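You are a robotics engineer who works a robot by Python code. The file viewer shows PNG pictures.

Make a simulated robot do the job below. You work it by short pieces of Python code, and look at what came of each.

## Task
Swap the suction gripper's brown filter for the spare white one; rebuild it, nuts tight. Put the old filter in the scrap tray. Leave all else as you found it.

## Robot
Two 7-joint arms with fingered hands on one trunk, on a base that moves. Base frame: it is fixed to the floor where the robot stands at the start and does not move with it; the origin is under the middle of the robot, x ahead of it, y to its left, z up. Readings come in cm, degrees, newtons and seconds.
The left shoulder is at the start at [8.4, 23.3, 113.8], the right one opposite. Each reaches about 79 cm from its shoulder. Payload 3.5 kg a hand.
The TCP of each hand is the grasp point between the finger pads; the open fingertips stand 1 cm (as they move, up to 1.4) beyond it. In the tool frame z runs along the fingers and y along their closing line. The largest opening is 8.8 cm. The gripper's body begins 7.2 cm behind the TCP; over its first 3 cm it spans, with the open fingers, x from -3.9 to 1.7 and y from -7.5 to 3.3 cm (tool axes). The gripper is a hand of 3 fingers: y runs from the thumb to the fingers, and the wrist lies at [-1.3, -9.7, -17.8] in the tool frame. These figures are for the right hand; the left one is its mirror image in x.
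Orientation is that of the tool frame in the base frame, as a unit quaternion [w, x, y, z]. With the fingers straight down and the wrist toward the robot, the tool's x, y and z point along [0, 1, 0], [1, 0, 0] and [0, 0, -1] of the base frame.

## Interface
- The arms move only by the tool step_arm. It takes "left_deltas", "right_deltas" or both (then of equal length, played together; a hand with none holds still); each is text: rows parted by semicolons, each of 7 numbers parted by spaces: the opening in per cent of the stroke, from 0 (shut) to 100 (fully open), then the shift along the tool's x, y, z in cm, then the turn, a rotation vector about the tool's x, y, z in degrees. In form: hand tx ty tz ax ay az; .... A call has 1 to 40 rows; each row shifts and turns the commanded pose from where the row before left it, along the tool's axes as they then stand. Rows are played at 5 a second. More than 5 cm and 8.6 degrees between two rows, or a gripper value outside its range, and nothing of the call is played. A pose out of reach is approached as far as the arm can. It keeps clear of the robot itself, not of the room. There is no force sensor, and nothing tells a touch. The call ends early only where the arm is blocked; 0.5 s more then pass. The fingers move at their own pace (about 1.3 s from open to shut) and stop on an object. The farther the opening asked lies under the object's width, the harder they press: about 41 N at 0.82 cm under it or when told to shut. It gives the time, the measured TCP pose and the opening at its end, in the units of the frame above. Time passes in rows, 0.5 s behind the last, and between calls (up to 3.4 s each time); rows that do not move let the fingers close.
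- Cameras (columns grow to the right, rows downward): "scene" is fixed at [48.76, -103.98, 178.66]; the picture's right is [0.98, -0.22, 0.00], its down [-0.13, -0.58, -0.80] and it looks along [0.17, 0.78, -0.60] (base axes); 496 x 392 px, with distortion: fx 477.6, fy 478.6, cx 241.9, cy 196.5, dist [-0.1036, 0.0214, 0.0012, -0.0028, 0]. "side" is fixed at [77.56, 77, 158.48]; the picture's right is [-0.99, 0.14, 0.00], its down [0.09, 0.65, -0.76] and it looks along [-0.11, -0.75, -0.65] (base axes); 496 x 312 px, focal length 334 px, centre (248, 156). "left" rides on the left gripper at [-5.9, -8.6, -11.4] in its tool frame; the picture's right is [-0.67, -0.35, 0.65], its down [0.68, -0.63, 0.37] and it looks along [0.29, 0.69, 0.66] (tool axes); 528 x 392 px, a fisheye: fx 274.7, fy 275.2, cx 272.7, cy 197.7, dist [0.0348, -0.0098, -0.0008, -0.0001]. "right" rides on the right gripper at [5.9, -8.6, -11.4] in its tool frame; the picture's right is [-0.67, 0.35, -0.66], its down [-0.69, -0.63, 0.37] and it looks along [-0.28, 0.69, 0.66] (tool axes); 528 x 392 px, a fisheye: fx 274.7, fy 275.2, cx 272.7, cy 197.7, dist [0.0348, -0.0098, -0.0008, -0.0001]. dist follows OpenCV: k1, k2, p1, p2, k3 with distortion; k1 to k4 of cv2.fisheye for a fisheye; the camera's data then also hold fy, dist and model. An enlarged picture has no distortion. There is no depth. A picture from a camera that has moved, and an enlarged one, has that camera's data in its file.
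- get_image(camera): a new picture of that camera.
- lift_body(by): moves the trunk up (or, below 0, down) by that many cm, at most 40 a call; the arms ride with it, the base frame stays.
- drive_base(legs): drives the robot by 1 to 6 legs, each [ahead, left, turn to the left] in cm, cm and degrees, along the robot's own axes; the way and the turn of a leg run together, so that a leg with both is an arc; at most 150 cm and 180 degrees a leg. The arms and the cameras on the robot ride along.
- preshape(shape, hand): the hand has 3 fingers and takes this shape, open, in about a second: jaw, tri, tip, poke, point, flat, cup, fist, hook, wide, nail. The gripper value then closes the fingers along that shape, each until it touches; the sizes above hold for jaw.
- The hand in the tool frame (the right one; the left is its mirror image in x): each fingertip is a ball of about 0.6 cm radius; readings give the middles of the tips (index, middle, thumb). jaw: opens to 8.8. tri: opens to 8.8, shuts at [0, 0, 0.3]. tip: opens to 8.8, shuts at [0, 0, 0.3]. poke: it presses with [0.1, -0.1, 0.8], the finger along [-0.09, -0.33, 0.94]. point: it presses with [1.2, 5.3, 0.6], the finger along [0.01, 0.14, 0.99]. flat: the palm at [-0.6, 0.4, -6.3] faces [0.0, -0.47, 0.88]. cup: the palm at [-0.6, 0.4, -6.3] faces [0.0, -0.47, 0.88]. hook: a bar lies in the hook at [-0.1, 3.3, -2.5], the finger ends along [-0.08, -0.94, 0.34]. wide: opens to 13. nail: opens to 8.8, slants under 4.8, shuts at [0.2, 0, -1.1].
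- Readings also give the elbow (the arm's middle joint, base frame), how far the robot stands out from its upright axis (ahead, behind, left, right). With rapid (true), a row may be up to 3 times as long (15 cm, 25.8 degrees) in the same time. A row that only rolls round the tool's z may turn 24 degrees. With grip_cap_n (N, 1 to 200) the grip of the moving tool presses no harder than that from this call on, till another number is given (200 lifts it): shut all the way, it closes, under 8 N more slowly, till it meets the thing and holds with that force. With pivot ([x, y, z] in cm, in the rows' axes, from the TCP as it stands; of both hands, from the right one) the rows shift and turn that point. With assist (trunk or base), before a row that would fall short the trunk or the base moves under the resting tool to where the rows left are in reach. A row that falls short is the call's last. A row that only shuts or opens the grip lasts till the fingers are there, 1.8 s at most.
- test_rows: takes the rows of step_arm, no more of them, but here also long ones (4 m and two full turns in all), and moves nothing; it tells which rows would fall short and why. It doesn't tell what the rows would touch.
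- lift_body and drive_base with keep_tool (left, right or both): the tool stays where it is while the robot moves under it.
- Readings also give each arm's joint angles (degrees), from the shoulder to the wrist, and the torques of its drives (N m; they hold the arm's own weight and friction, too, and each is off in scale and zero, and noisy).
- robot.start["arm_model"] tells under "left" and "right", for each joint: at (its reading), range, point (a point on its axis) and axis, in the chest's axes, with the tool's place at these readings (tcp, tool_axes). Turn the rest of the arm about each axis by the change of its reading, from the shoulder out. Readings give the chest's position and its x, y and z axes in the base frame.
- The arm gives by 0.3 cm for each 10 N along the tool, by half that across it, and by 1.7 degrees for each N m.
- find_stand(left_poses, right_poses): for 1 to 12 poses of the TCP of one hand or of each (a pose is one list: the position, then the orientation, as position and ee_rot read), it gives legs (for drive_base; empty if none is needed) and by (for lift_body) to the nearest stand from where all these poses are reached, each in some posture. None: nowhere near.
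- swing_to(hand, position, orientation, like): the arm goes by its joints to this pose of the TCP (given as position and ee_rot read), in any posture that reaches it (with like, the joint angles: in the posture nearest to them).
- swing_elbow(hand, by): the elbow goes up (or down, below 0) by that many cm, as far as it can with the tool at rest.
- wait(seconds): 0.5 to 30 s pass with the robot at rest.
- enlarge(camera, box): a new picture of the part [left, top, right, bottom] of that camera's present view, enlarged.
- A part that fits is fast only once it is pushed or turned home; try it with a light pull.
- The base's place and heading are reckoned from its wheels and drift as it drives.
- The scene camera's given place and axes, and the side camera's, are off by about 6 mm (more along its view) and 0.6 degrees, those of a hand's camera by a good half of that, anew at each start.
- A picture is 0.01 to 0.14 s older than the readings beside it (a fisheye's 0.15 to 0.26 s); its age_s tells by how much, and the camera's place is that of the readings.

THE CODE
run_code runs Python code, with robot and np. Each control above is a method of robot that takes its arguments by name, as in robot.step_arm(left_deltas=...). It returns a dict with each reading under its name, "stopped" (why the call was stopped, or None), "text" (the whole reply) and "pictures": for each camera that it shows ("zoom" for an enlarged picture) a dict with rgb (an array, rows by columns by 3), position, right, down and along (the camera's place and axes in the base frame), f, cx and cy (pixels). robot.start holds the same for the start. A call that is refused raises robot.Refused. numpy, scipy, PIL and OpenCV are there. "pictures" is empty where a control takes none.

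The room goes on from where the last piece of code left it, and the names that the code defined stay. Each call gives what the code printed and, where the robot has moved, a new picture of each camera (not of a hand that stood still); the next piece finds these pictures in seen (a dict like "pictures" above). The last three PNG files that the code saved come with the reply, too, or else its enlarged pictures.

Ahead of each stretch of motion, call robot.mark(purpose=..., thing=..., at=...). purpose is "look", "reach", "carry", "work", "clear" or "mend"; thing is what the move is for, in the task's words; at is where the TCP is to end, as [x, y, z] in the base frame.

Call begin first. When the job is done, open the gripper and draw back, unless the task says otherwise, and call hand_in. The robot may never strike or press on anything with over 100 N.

Request:
begin()

```text
The code runs in /workdir/runs/start0.
time_s: 0.0
left_position: [49.97, 15.13, 118.04]
left_ee_rot: [0.0, 0.707, 0.707, -0.001]
left_width: 8.8
left_shape: jaw
left_fingertips: [[-0.53, 4.9, 0.15], [0.9, 5.02, 0.3], [-0.05, -5.02, 0.12]]
left_joint angles: [109.9, 66.7, -56.3, 108.0, 123.6, -119.3, 105.9]
left_joint torques: [13.96, 1.27, 5.01, -2.84, -0.45, 0.06, -0.12]
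left_elbow: [30.26, 40.79, 124.69]
right_position: [42.04, -20.51, 115.55]
right_ee_rot: [-0.001, 0.707, 0.707, 0.0]
right_width: 8.71
right_shape: jaw
right_fingertips: [[0.52, 4.88, 0.24], [-0.91, 4.97, 0.29], [0.1, -5.08, 0.13]]
right_joint angles: [107.0, 85.4, -53.4, 128.4, -125.2, 113.5, -147.7]
right_joint torques: [7.86, 2.22, 3.72, -3.49, -0.31, -0.21, 0.13]
right_elbow: [22.7, -47.7, 124.62]
trunk travel left (down, up): [-20.0, 25.5]
robot x, y, heading: [-0.25, 0.15, 0.0]
stands out: [56.4, 23.0, 47.7, 53.8]
chest position: [2.57, -0.06, 112.23]
chest axes: [[0.9847, 0.0, -0.174], [0.0, 1.0, 0.0003], [0.174, -0.0003, 0.9847]]
at 0 s; pictures: scene, right, left, side
```

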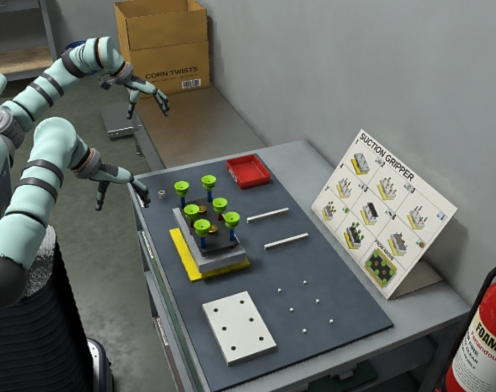

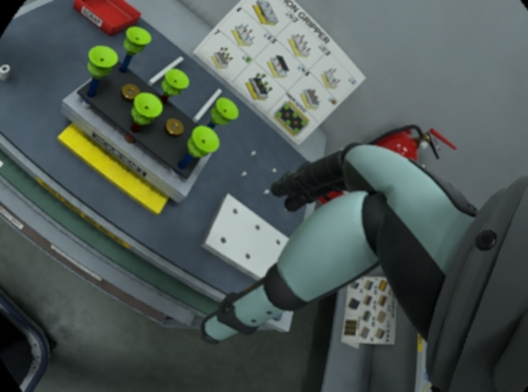

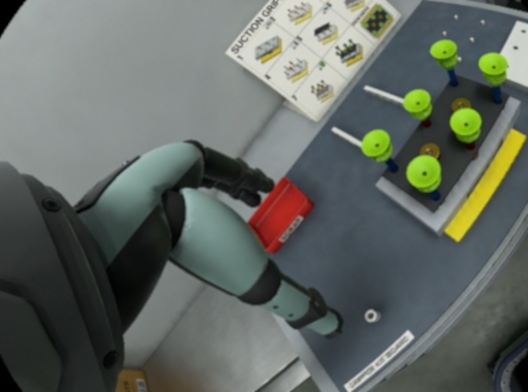

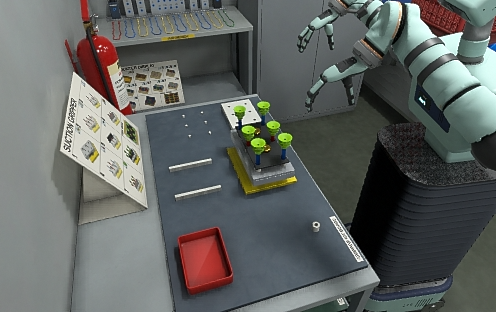

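```python
import numpy as np, cv2, json
from PIL import Image
def save(p,name):
    Image.fromarray(p['rgb']).save(name)
print(robot.start.keys())
r=robot.enlarge(camera='scene',box=[305,120,465,305]); save(r['pictures']['zoom'],'card.png'); print(r['text'])
r=robot.enlarge(camera='scene',box=[155,165,265,290]); save(r['pictures']['zoom'],'asm.png')
r=robot.enlarge(camera='side',box=[215,90,315,200]); save(r['pictures']['zoom'],'asm2.png')
print({k:v for k,v in r['pictures']['zoom'].items() if k!='rgb'}, r['pictures']['zoom']['rgb'].shape)
print(json.dumps(robot.start['arm_model']))
```

```text
dict_keys(['stopped', 'text', 'time_s', 'left_position', 'left_ee_rot', 'left_width', 'left_shape', 'left_fingertips', 'left_joint angles', 'left_joint torques', 'left_elbow', 'right_position', 'right_ee_rot', 'right_width', 'right_shape', 'right_fingertips', 'right_joint angles', 'right_joint torques', 'right_elbow', 'trunk travel left (down, up)', 'robot x, y, heading', 'stands out', 'chest position', 'chest axes', 'pictures', 'arm_model'])
2.04 times; it has an f, cx and cy of its own
{'position': array([ 77.56,  77.  , 158.48]), 'right': array([-0.99  ,  0.1411,  0.    ]), 'down': array([ 0.0921,  0.6463, -0.7575]), 'along': array([-0.1069, -0.7499, -0.6528]), 'f': 948.6, 'cx': 199.8, 'cy': 187.2, 'age_s': 0.117} (312, 496, 3)
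{"left": {"at": [109.9, 66.71, -56.34, 108.04, 123.63, -119.25, 105.89], "range": [[-66.0, 170.0], [-23.0, 147.0], [-147.0, 147.0], [2.0, 144.0], [-164.0, 164.0], [-164.0, 164.0], [-172.0, 172.0]], "point": [[3.63, 17.33, 0.07], [5.49, 23.28, 2.62], [10.99, 29.26, 6.58], [25.0, 41.08, 17.38], [28.83, 33.98, 22.58], [32.64, 16.44, 30.02], [36.68, 16.44, 26.28]], "axis": [[0.0009, -0.9554, -0.2953], [-0.3433, -0.2776, 0.8972], [-0.6091, -0.6614, -0.4377], [0.682, -0.1551, -0.7147], [-0.1963, 0.9026, -0.3832], [-0.9332, 0.2363, -0.2708], [-0.7332, 0.0005, 0.68]], "slides": [false, false, false, false, false, false, false], "tcp": [45.32, 15.16, 14.23], "tool_axes": [[-0.0005, 1.0, -0.0012], [0.9843, 0.0007, 0.1763], [0.1763, -0.0011, -0.9843]]}, "right": {"at": [107.03, 85.42, -53.39, 128.36, -125.17, 113.46, -147.67], "range": [[-66.0, 170.0], [-23.0, 147.0], [-147.0, 147.0], [2.0, 144.0], [-164.0, 164.0], [-164.0, 164.0], [-172.0, 172.0]], "point": [[3.62, -17.27, 0.08], [5.52, -23.25, 2.55], [8.71, -30.97, 5.98], [17.71, -47.5, 15.9], [21.31, -39.94, 20.59], [25.21, -21.74, 26.17], [29.24, -21.74, 22.43]], "axis": [[-0.001, -0.9553, 0.2958], [0.2958, -0.2828, -0.9124], [0.3533, -0.855, 0.3796], [-0.7668, -0.0322, 0.6411], [0.201, 0.9365, 0.2874], [0.0514, 0.7317, -0.6797], [0.7327, -0.0001, -0.6805]], "slides": [false, false, false, false, false, false, false], "tcp": [37.87, -20.47, 10.37], "tool_axes": [[0.0001, 1.0, 0.0], [0.9845, -0.0001, 0.1757], [0.1757, 0.0, -0.9845]]}}
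at 0 s; pictures: card.png, asm.png, asm2.png
```

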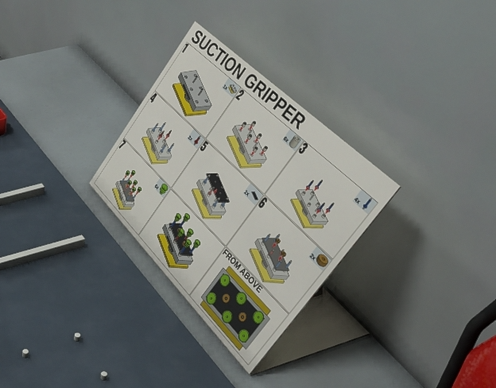

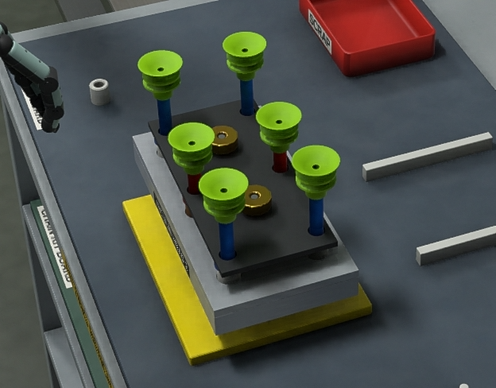

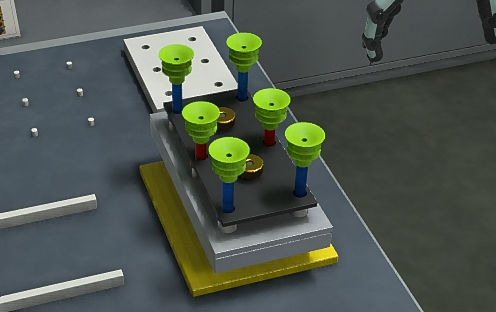

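```python
def zoom(cam,box,name=None):
    r=robot.enlarge(camera=cam,box=box); p=r['pictures']['zoom']
    if name: save(p,name)
    return p
zs=[]
for b in [[345,140,415,195],[380,170,450,225],[320,175,390,230],[335,205,405,260],[365,220,435,275],[350,240,420,295]]:
    zs.append(zoom('scene',b))
print([z['rgb'].shape for z in zs])
def up(a,s): return cv2.resize(a,None,fx=s,fy=s,interpolation=cv2.INTER_CUBIC)
Image.fromarray(up(np.hstack([zs[0]['rgb'],zs[1]['rgb']]),1.5)).save('c1.png')
Image.fromarray(up(np.hstack([zs[2]['rgb'],zs[3]['rgb']]),1.5)).save('c2.png')
Image.fromarray(up(np.hstack([zs[4]['rgb'],zs[5]['rgb']]),1.5)).save('c3.png')
```

```text
[(388, 496, 3), (388, 496, 3), (388, 496, 3), (388, 496, 3), (388, 496, 3), (388, 496, 3)]
at 0 s; pictures: c1.png, c2.png, c3.png
```

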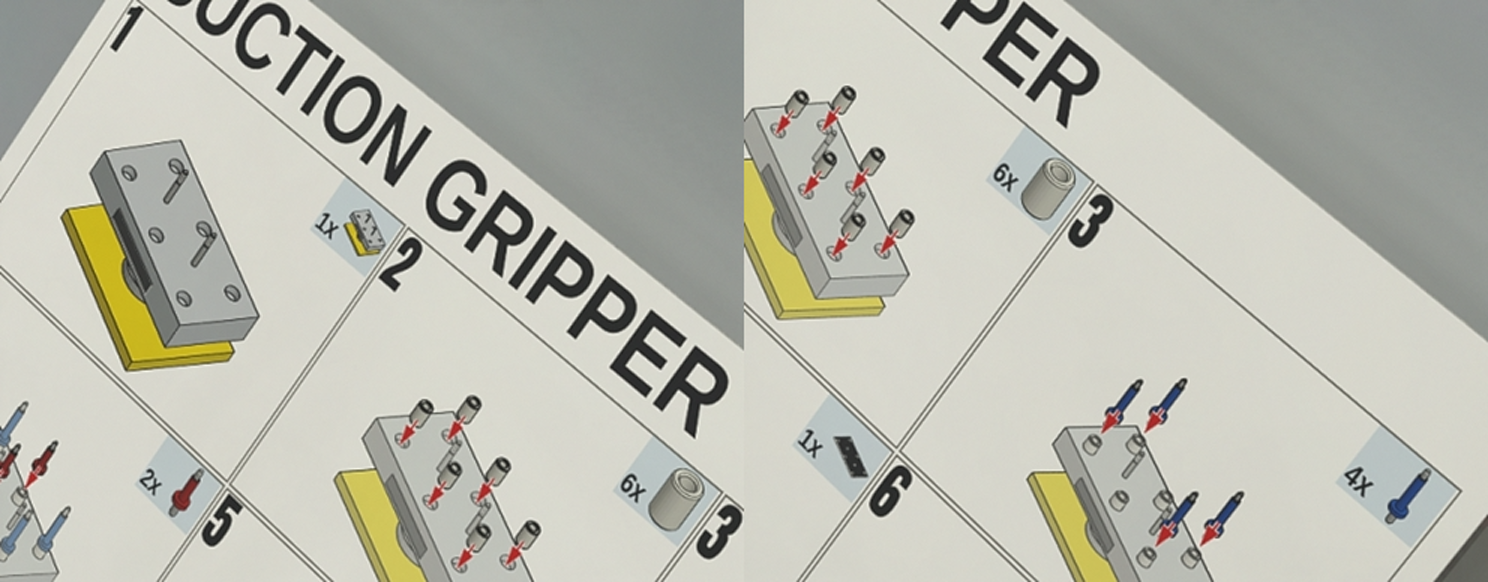

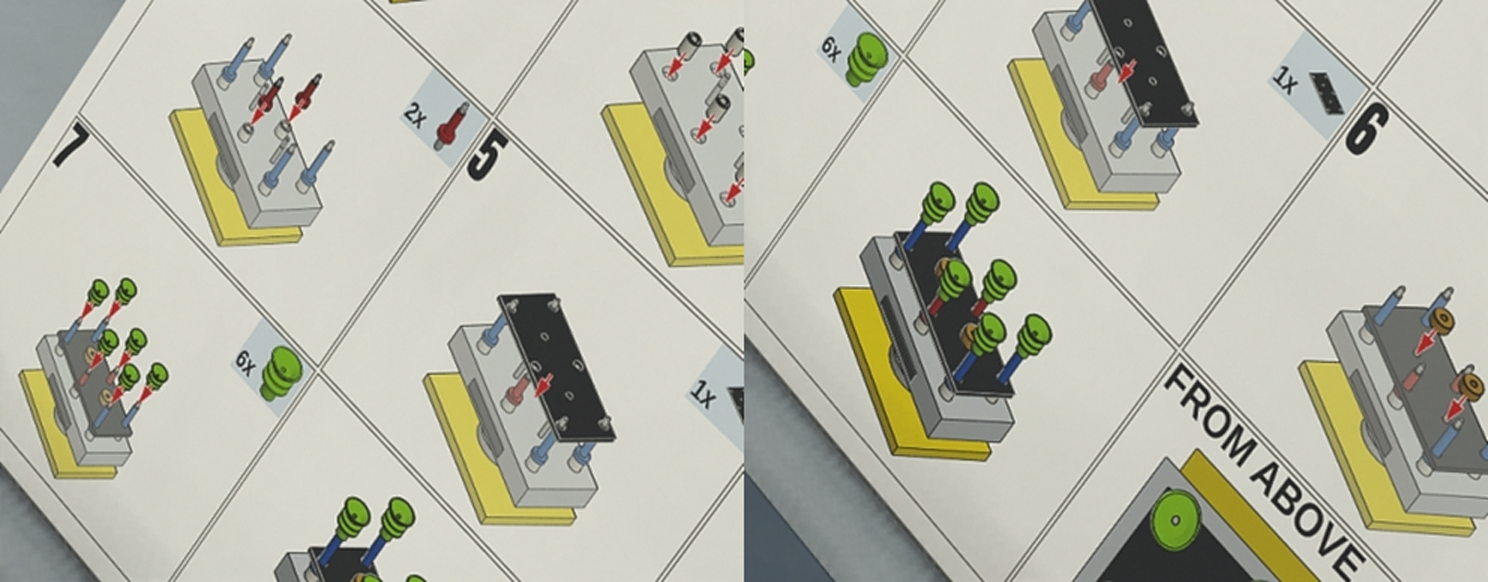

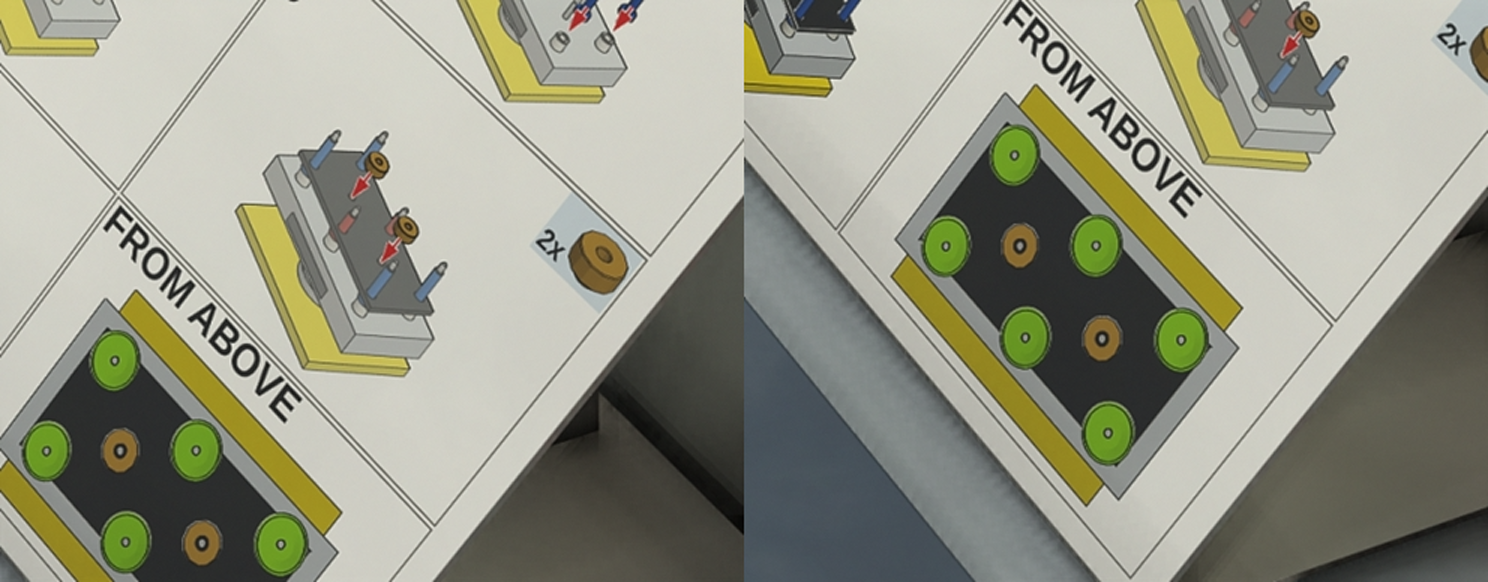

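```python
def zz(cam,box,name,s=2):
    p=zoom(cam,box); Image.fromarray(up(p['rgb'],s)).save(name); return p
zA=zz('scene',[165,190,255,261],'a.png')
zB=zz('side',[222,120,304,190],'b.png')
zC=zz('right',[50,20,250,215],'c.png')
```

```text
at 0 s; pictures: a.png, b.png, c.png
```

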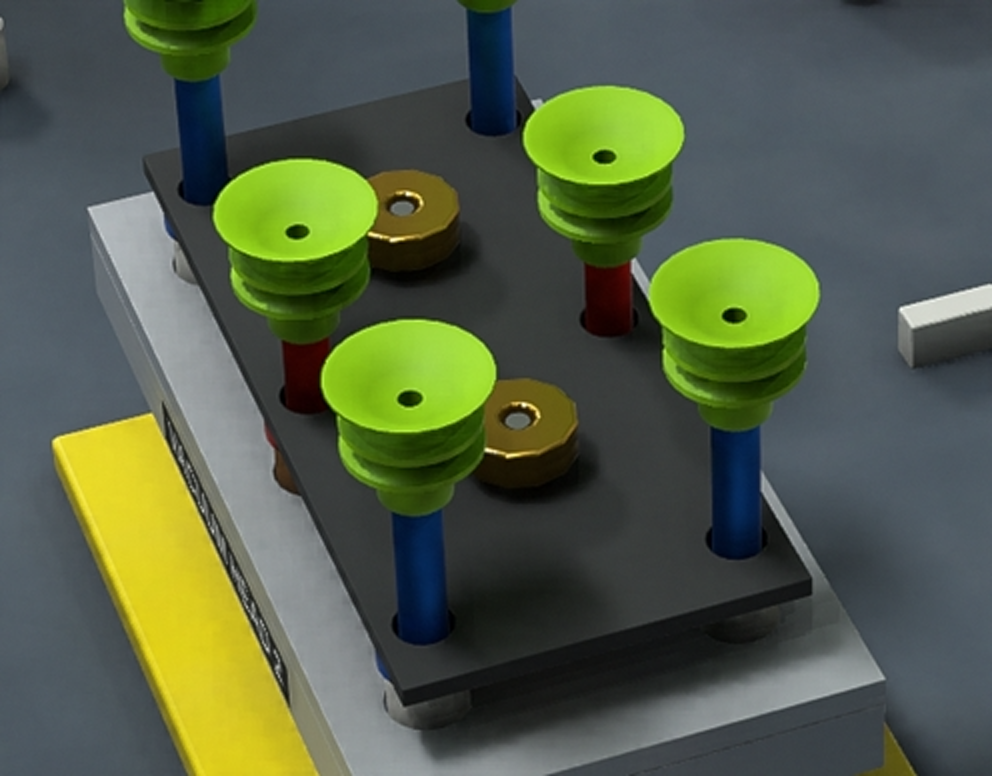

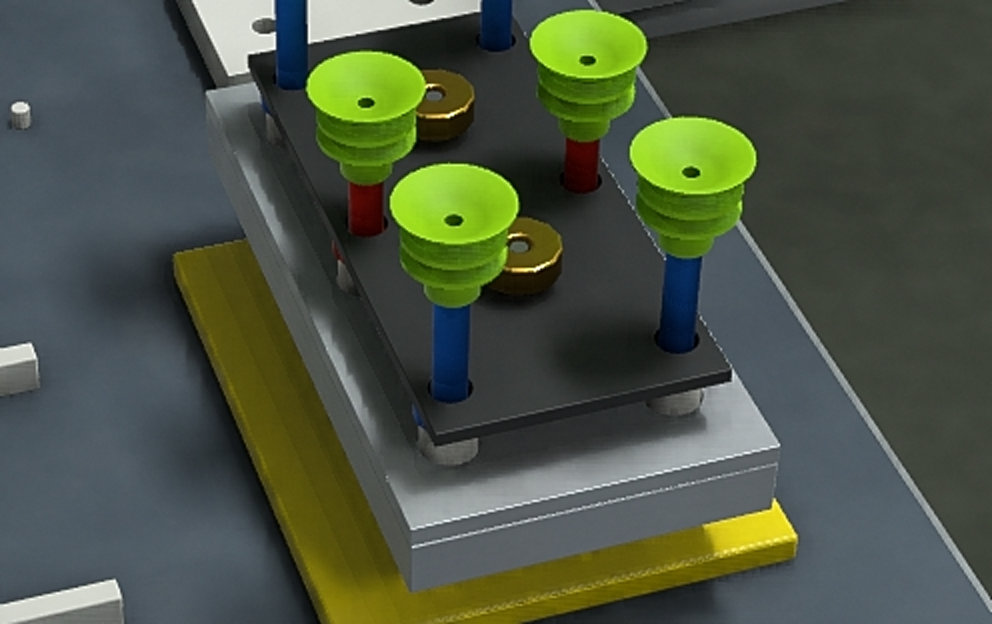

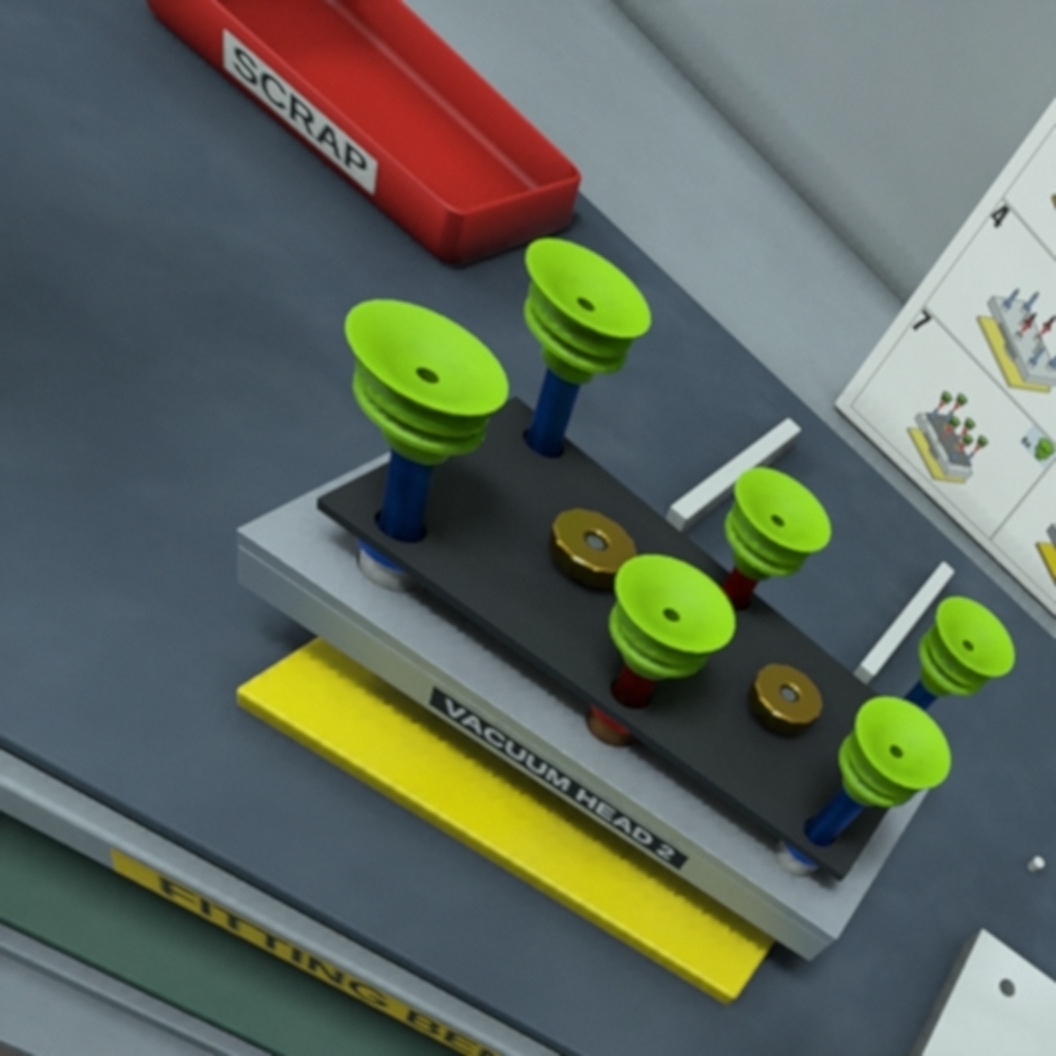

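```python
zD=zz('left',[360,40,528,245],'a.png')
zE=zz('scene',[195,265,345,375],'b.png')
zF=zz('side',[160,150,380,300],'c.png')
```

```text
at 0 s; pictures: a.png, b.png, c.png
```

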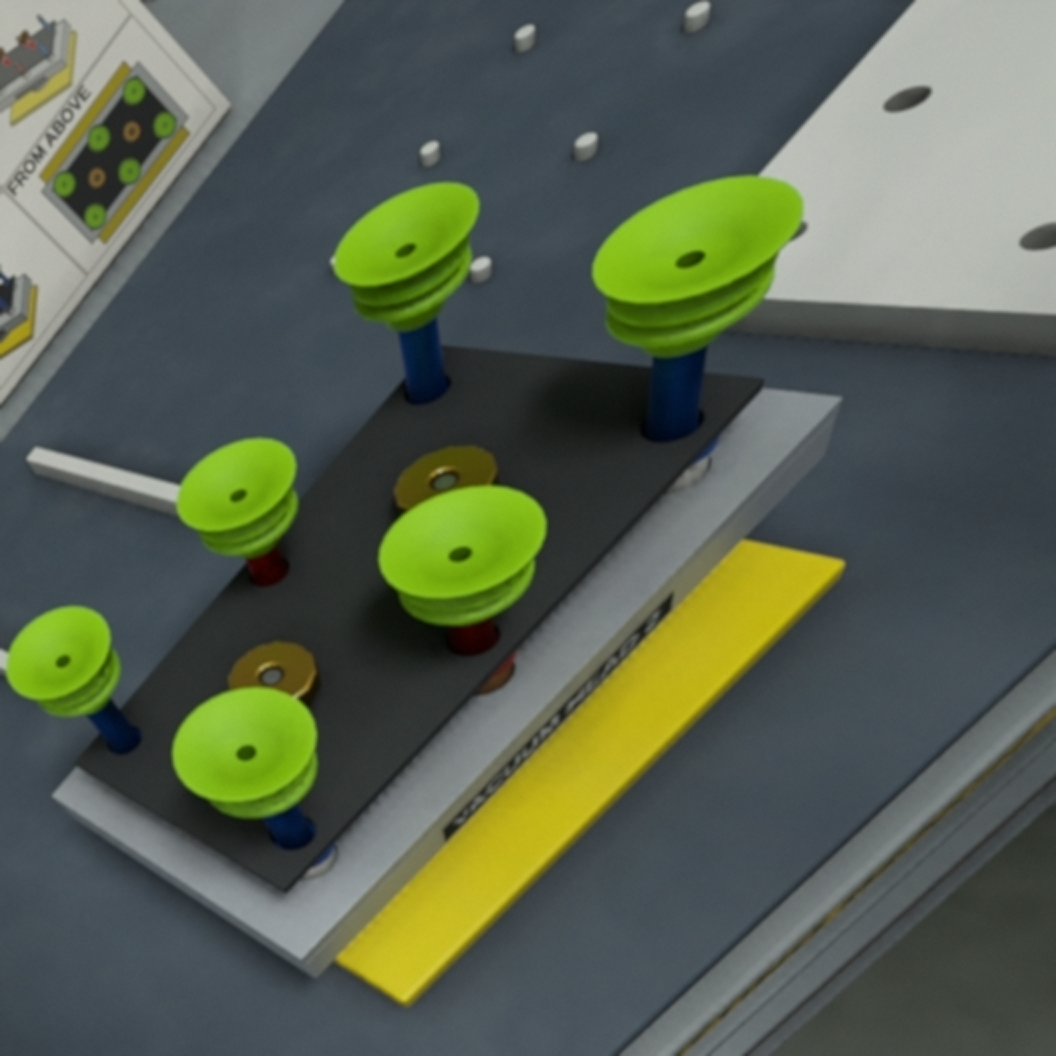

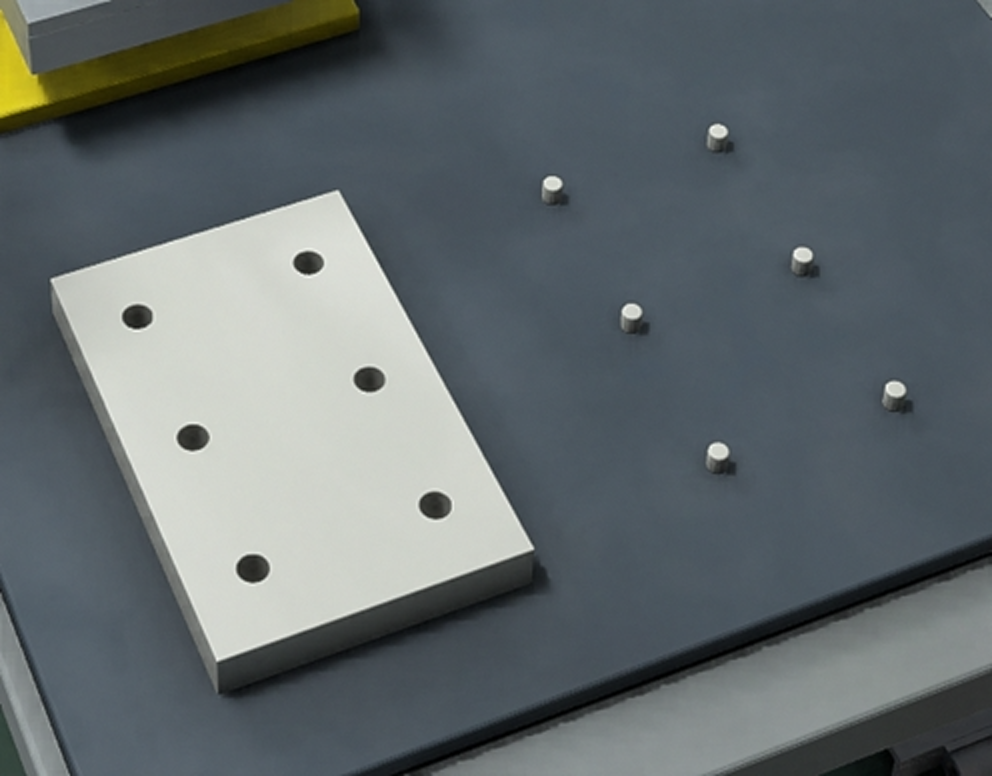

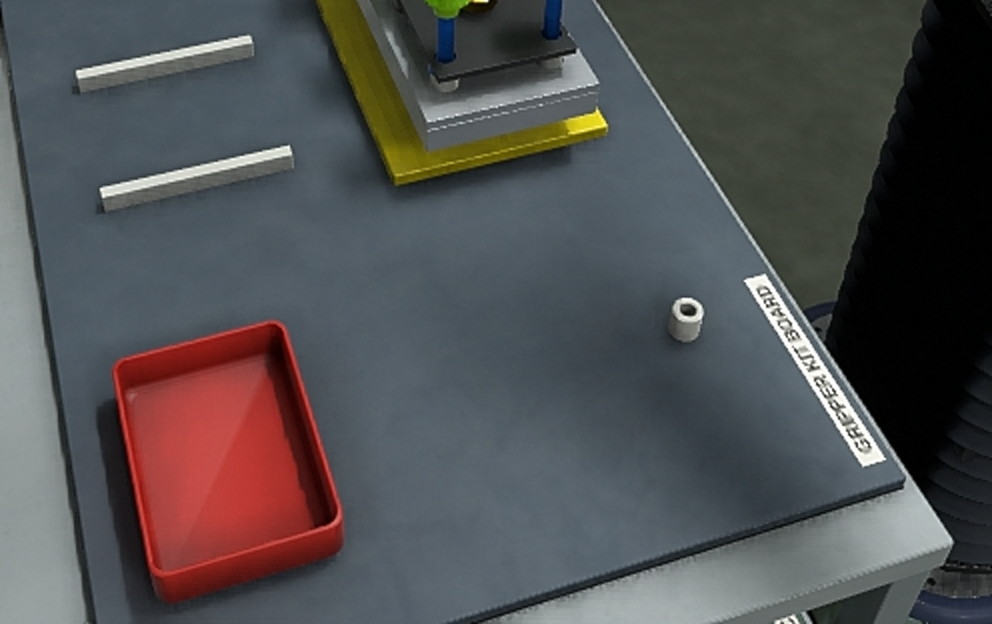

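```python
np.set_printoptions(precision=3,suppress=True,linewidth=160)
from scipy.spatial.transform import Rotation as Rot
from scipy.optimize import least_squares
for k,p in robot.start['pictures'].items(): print(k,{a:b for a,b in p.items() if a!='rgb'})
for z in (zA,zB,zC,zD): print({a:b for a,b in z.items() if a!='rgb'},z['rgb'].shape)
def ray(p,u,v):
    d=p['along']+p['right']*(u-p['cx'])/p['f']+p['down']*(v-p['cy'])/p.get('fy',p['f'])
    return d/np.linalg.norm(d)
def tri(obs):
    A=np.zeros((3,3));b=np.zeros(3)
    for o,d in obs:
        M=np.eye(3)-np.outer(d,d);A+=M;b+=M@o
    X=np.linalg.solve(A,b)
    return X,[float(np.linalg.norm(np.cross(X-o,d))) for o,d in obs]
def R2(p,u,v,s=2): return (np.array(p['position']),ray(p,(u+.5)/s-.5,(v+.5)/s-.5))
for n,a,b in [('cup near mid hole',(297,232),(587,60)),('cup far mid',(604,157),(366,102)),('nutL',(402,207),(519,246)),('nutR',(519,418),(436,95))]:
    print(n,tri([R2(zA,*a),R2(zB,*b)]))
```

```text
scene {'position': array([  48.76, -103.98,  178.66]), 'right': array([ 0.976, -0.217,  0.   ]), 'down': array([-0.13 , -0.585, -0.801]), 'along': array([ 0.174,  0.782, -0.599]), 'f': 477.6, 'cx': 241.9, 'cy': 196.5, 'fy': 478.6, 'dist': array([-0.104,  0.021,  0.001, -0.003,  0.   ]), 'model': 'radial', 'age_s': 0.07}
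right {'position': array([ 33.47, -14.59, 126.99]), 'right': array([ 0.349, -0.671,  0.654]), 'down': array([-0.63 , -0.684, -0.366]), 'along': array([ 0.693, -0.284, -0.662]), 'f': 274.7, 'cx': 272.7, 'cy': 197.7, 'fy': 275.2, 'dist': array([ 0.035, -0.01 , -0.001, -0.   ]), 'model': 'fisheye', 'age_s': 0.241}
left {'position': array([ 41.39,   9.18, 129.46]), 'right': array([-0.348, -0.671, -0.655]), 'down': array([-0.631,  0.684, -0.366]), 'along': array([ 0.693,  0.286, -0.662]), 'f': 274.7, 'cx': 272.7, 'cy': 197.7, 'fy': 275.2, 'dist': array([ 0.035, -0.01 , -0.001, -0.   ]), 'model': 'fisheye', 'age_s': 0.22}
side {'position': array([ 77.56,  77.  , 158.48]), 'right': array([-0.99 ,  0.141,  0.   ]), 'down': array([ 0.092,  0.646, -0.757]), 'along': array([-0.107, -0.75 , -0.653]), 'f': 334.4, 'cx': 248.0, 'cy': 156.0, 'age_s': 0.117}
{'position': array([  48.76, -103.98,  178.66]), 'right': array([ 0.976, -0.217,  0.   ]), 'down': array([-0.13 , -0.585, -0.801]), 'along': array([ 0.174,  0.782, -0.599]), 'f': 2605.0, 'cx': 422.1, 'cy': 35.7, 'age_s': 0.07} (388, 496, 3)
{'position': array([ 77.56,  77.  , 158.48]), 'right': array([-0.99 ,  0.141,  0.   ]), 'down': array([ 0.092,  0.646, -0.757]), 'along': array([-0.107, -0.75 , -0.653]), 'f': 1490.6, 'cx': 181.1, 'cy': 160.5, 'age_s': 0.117} (312, 496, 3)
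{'position': array([ 33.47, -14.59, 126.99]), 'right': array([ 0.349, -0.671,  0.654]), 'down': array([-0.63 , -0.684, -0.366]), 'along': array([ 0.693, -0.284, -0.662]), 'f': 452.1, 'cx': 565.2, 'cy': 470.9, 'age_s': 0.241} (528, 528, 3)
{'position': array([ 41.39,   9.18, 129.46]), 'right': array([-0.348, -0.671, -0.655]), 'down': array([-0.631,  0.684, -0.366]), 'along': array([ 0.693,  0.286, -0.662]), 'f': 438.2, 'cx': -145.2, 'cy': 418.4, 'age_s': 0.22} (528, 528, 3)
cup near mid hole (array([57.824, -3.663, 99.049]), [0.5248584988182847, 0.524858498818292])
cup far mid (array([65.67 , -2.271, 99.064]), [0.47416238854535486, 0.4741623885453478])
nutL (array([60.996,  1.454, 95.367]), [0.5132444646521521, 0.5132444646521493])
nutR (array([62.468, -7.351, 95.325]), [0.42836222651886113, 0.42836222651886635])
at 0 s; pictures: none, as the robot has not moved
```

```python
def camR(p): return np.stack([p['right'],p['down'],p['along']],1)
def proj(p,X):
    X=np.atleast_2d(np.array(X,float)); c=(X-p['position'])@camR(p)
    x=c[:,0]/c[:,2]; y=c[:,1]/c[:,2]; m=p.get('model')
    if m=='fisheye':
        rr=np.hypot(c[:,0],c[:,1]); th=np.arctan2(rr,c[:,2]); k=p['dist']
        td=th*(1+k[0]*th**2+k[1]*th**4+k[2]*th**6+k[3]*th**8)
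        x=c[:,0]/np.maximum(rr,1e-9)*td; y=c[:,1]/np.maximum(rr,1e-9)*td
    elif m=='radial':
        k1,k2,p1,p2,k3=p['dist']; r2=x*x+y*y; s=1+k1*r2+k2*r2*r2+k3*r2**3
        x,y=x*s+2*p1*x*y+p2*(r2+2*x*x), y*s+p1*(r2+2*y*y)+2*p2*x*y
    return np.stack([p['cx']+p['f']*x,p['cy']+p.get('fy',p['f'])*y],1)
def rayf(p,u,v):
    m=p.get('model'); x=(u-p['cx'])/p['f']; y=(v-p['cy'])/p.get('fy',p['f'])
    if m=='fisheye':
        td=np.hypot(x,y); th=td; k=p['dist']
        for i in range(20): th=td/(1+k[0]*th**2+k[1]*th**4+k[2]*th**6+k[3]*th**8)
        c=np.array([x/max(td,1e-9)*np.sin(th),y/max(td,1e-9)*np.sin(th),np.cos(th)])
    elif m=='radial':
        q=cv2.undistortPoints(np.array([[[x,y]]],float),np.eye(3),np.array(p['dist'])).ravel(); c=np.array([q[0],q[1],1])
    else: c=np.array([x,y,1.])
    d=camR(p)@c; return d/np.linalg.norm(d)
def onz(p,u,v,z):
    d=rayf(p,u,v); return p['position']+d*(z-p['position'][2])/d[2]
P0=robot.start['pictures']
def T2(a,b): return tri([(P0['scene']['position'],rayf(P0['scene'],*a)),(P0['side']['position'],rayf(P0['side'],*b))])
for n,a,b in [('spare',(162,192),(316,224)),('rail',(247,219),(221,186)),('pin',(279,290),(210,133)),('pin',(331,321),(184,113)),('cupnl',(182,187),(285,137)),('cupfl',(209,180),(259,143)),('cupnr',(202,226),(264,105)),('cupfr',(231,218),(240,109))]:
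    print(n,T2(a,b))
zG=zz('side',[170,85,275,150],'a.png'); zH=zz('right',[190,120,310,290],'b.png'); zI=zz('left',[400,0,528,100],'c.png')
```

```text
spare (array([51.081, 24.306, 86.385]), [0.5884403053687423, 0.588440305368748])
rail (array([75.231,  5.99 , 85.596]), [0.44654610204749334, 0.4465461020474767])
pin (array([ 77.122, -22.857,  84.364]), [0.356097465237861, 0.3560974652378363])
pin (array([ 86.527, -36.173,  85.259]), [0.36284764349827964, 0.36284764349832893])
cupnl (array([ 56.317,   4.734, 101.334]), [0.4548459155108845, 0.4548459155108613])
cupfl (array([ 64.103,   6.48 , 101.385]), [0.35650528750754823, 0.35650528750755434])
cupnr (array([ 59.201, -12.747, 101.177]), [0.40525000788797966, 0.40525000788799365])
cupfr (array([ 67.   , -11.287, 101.265]), [0.5003137043746848, 0.5003137043747191])
at 0 s; pictures: a.png, b.png, c.png
```

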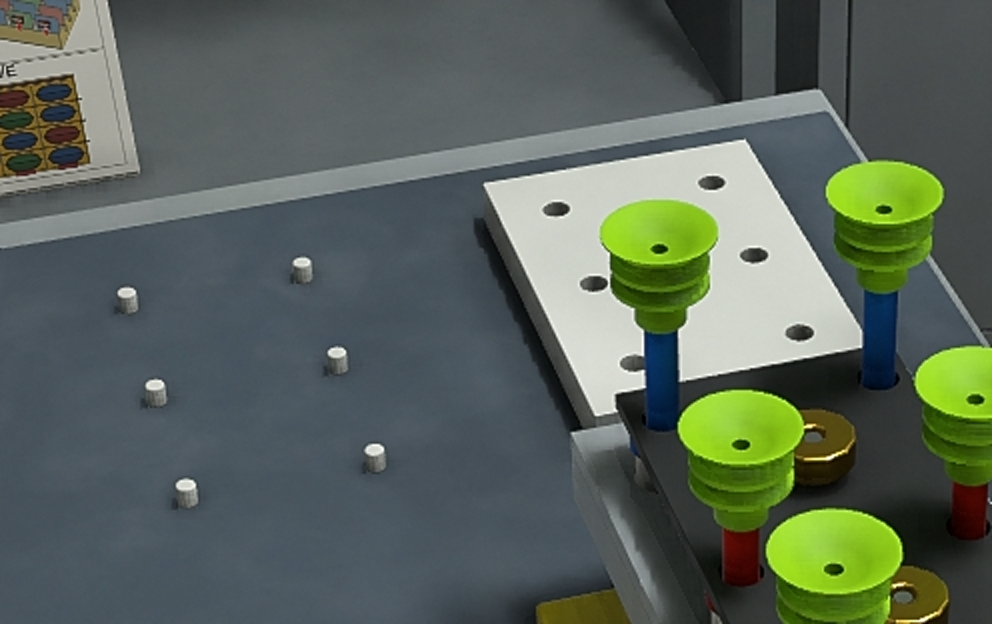

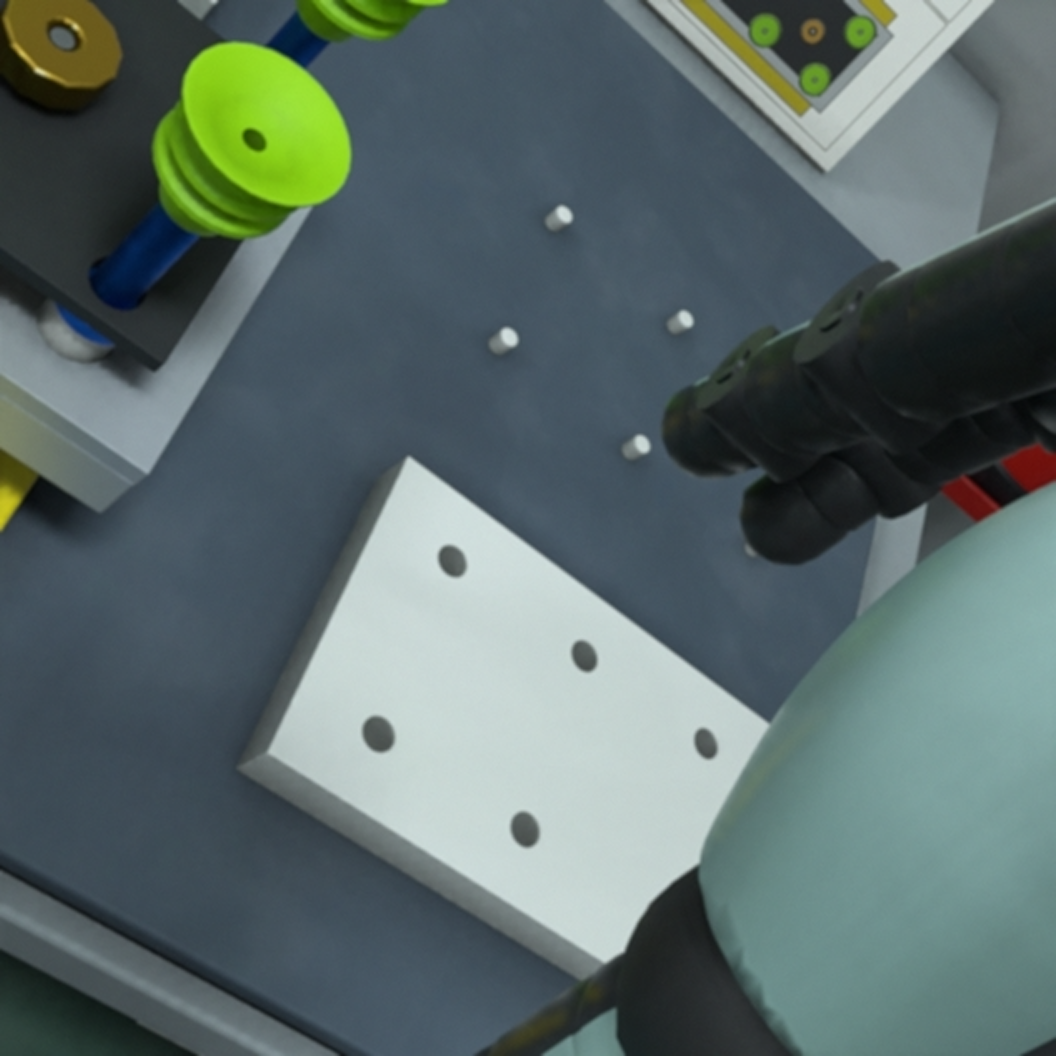

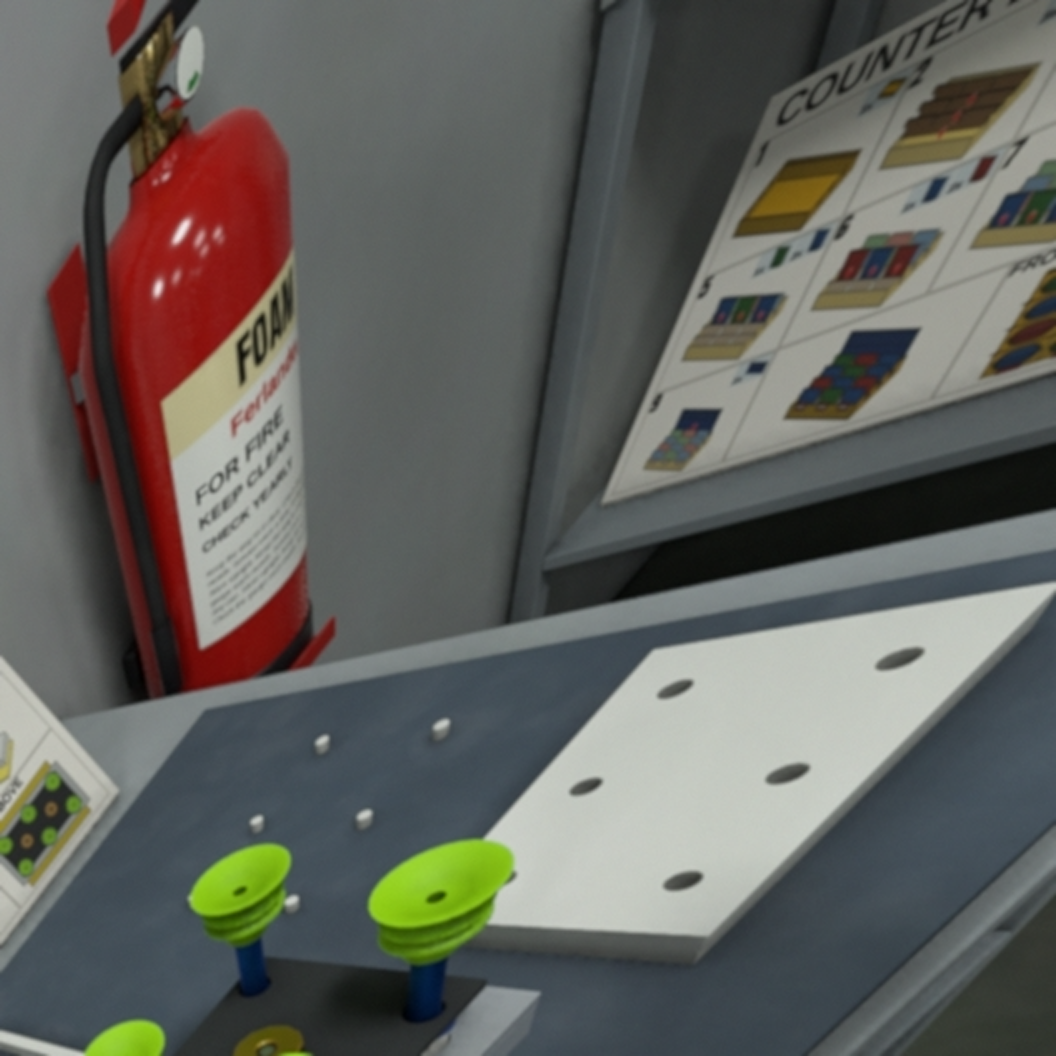

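```python
zJ=zz('scene',[225,148,320,258],'a.png'); zK=zz('scene',[148,168,232,234],'b.png'); zL=zz('left',[240,80,410,340],'c.png')
```

```text
at 0 s; pictures: a.png, b.png, c.png
```

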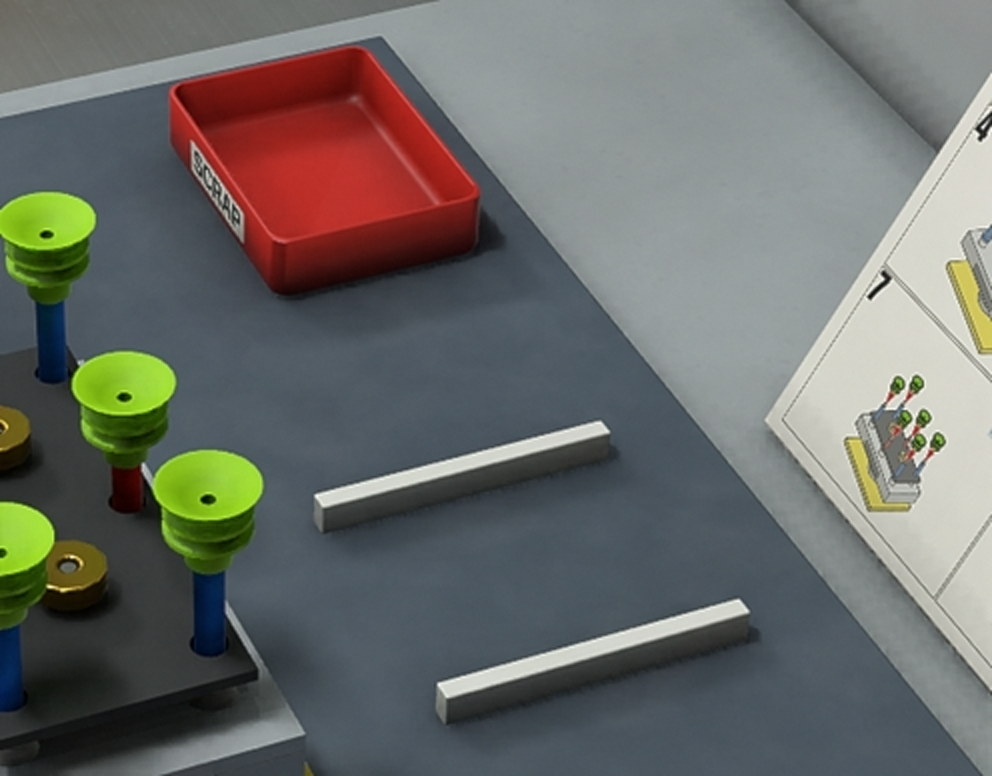

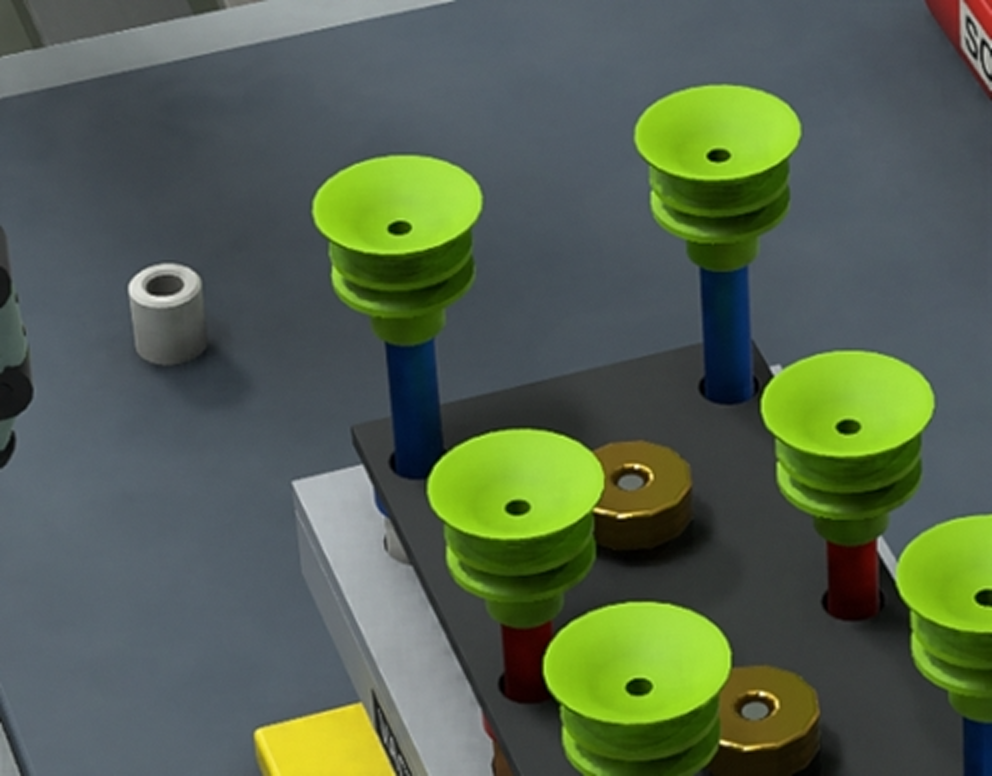

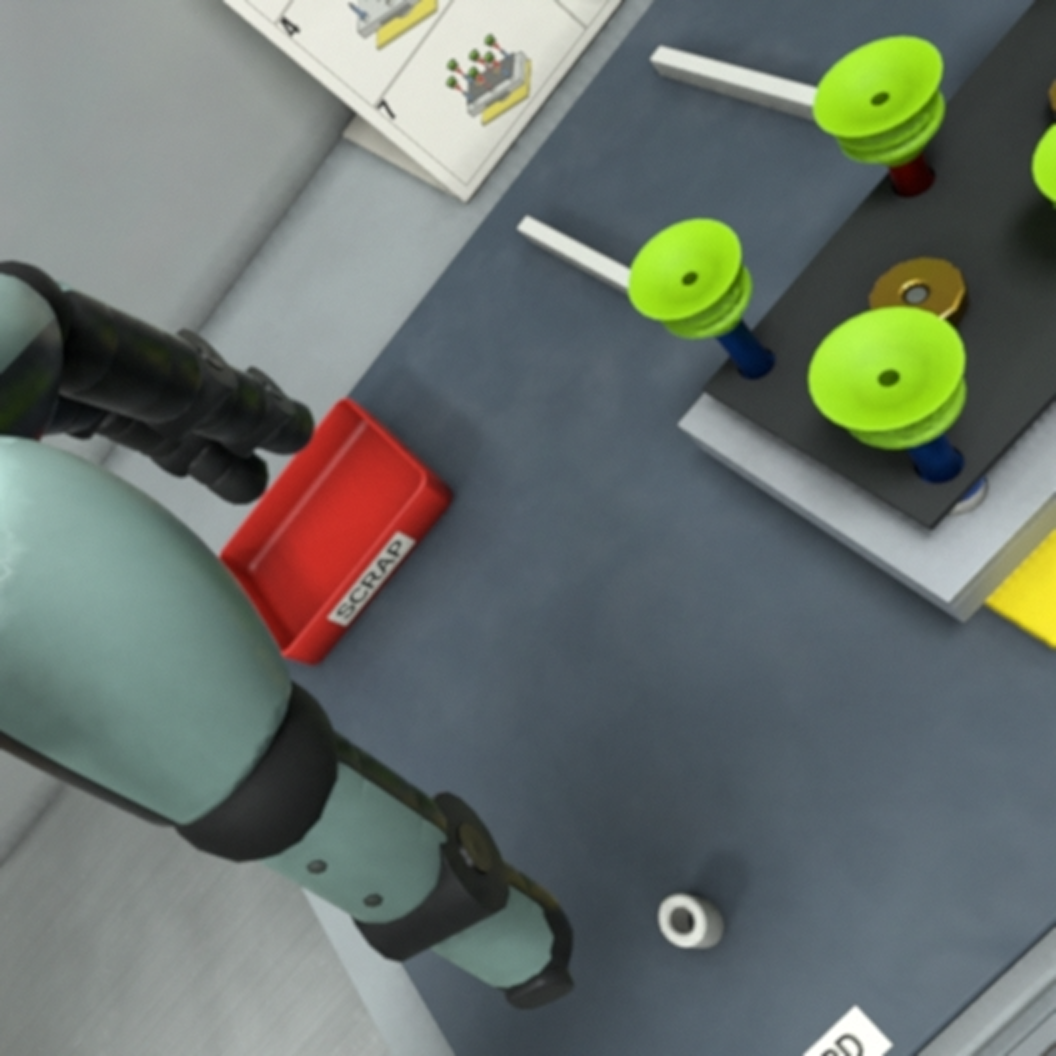

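```python
zM=zz('side',[162,150,240,205],'a.png'); zN=zz('side',[290,205,350,243],'b.png'); zO=zz('scene',[172,225,256,291],'c.png')
```

```text
at 0 s; pictures: a.png, b.png, c.png
```

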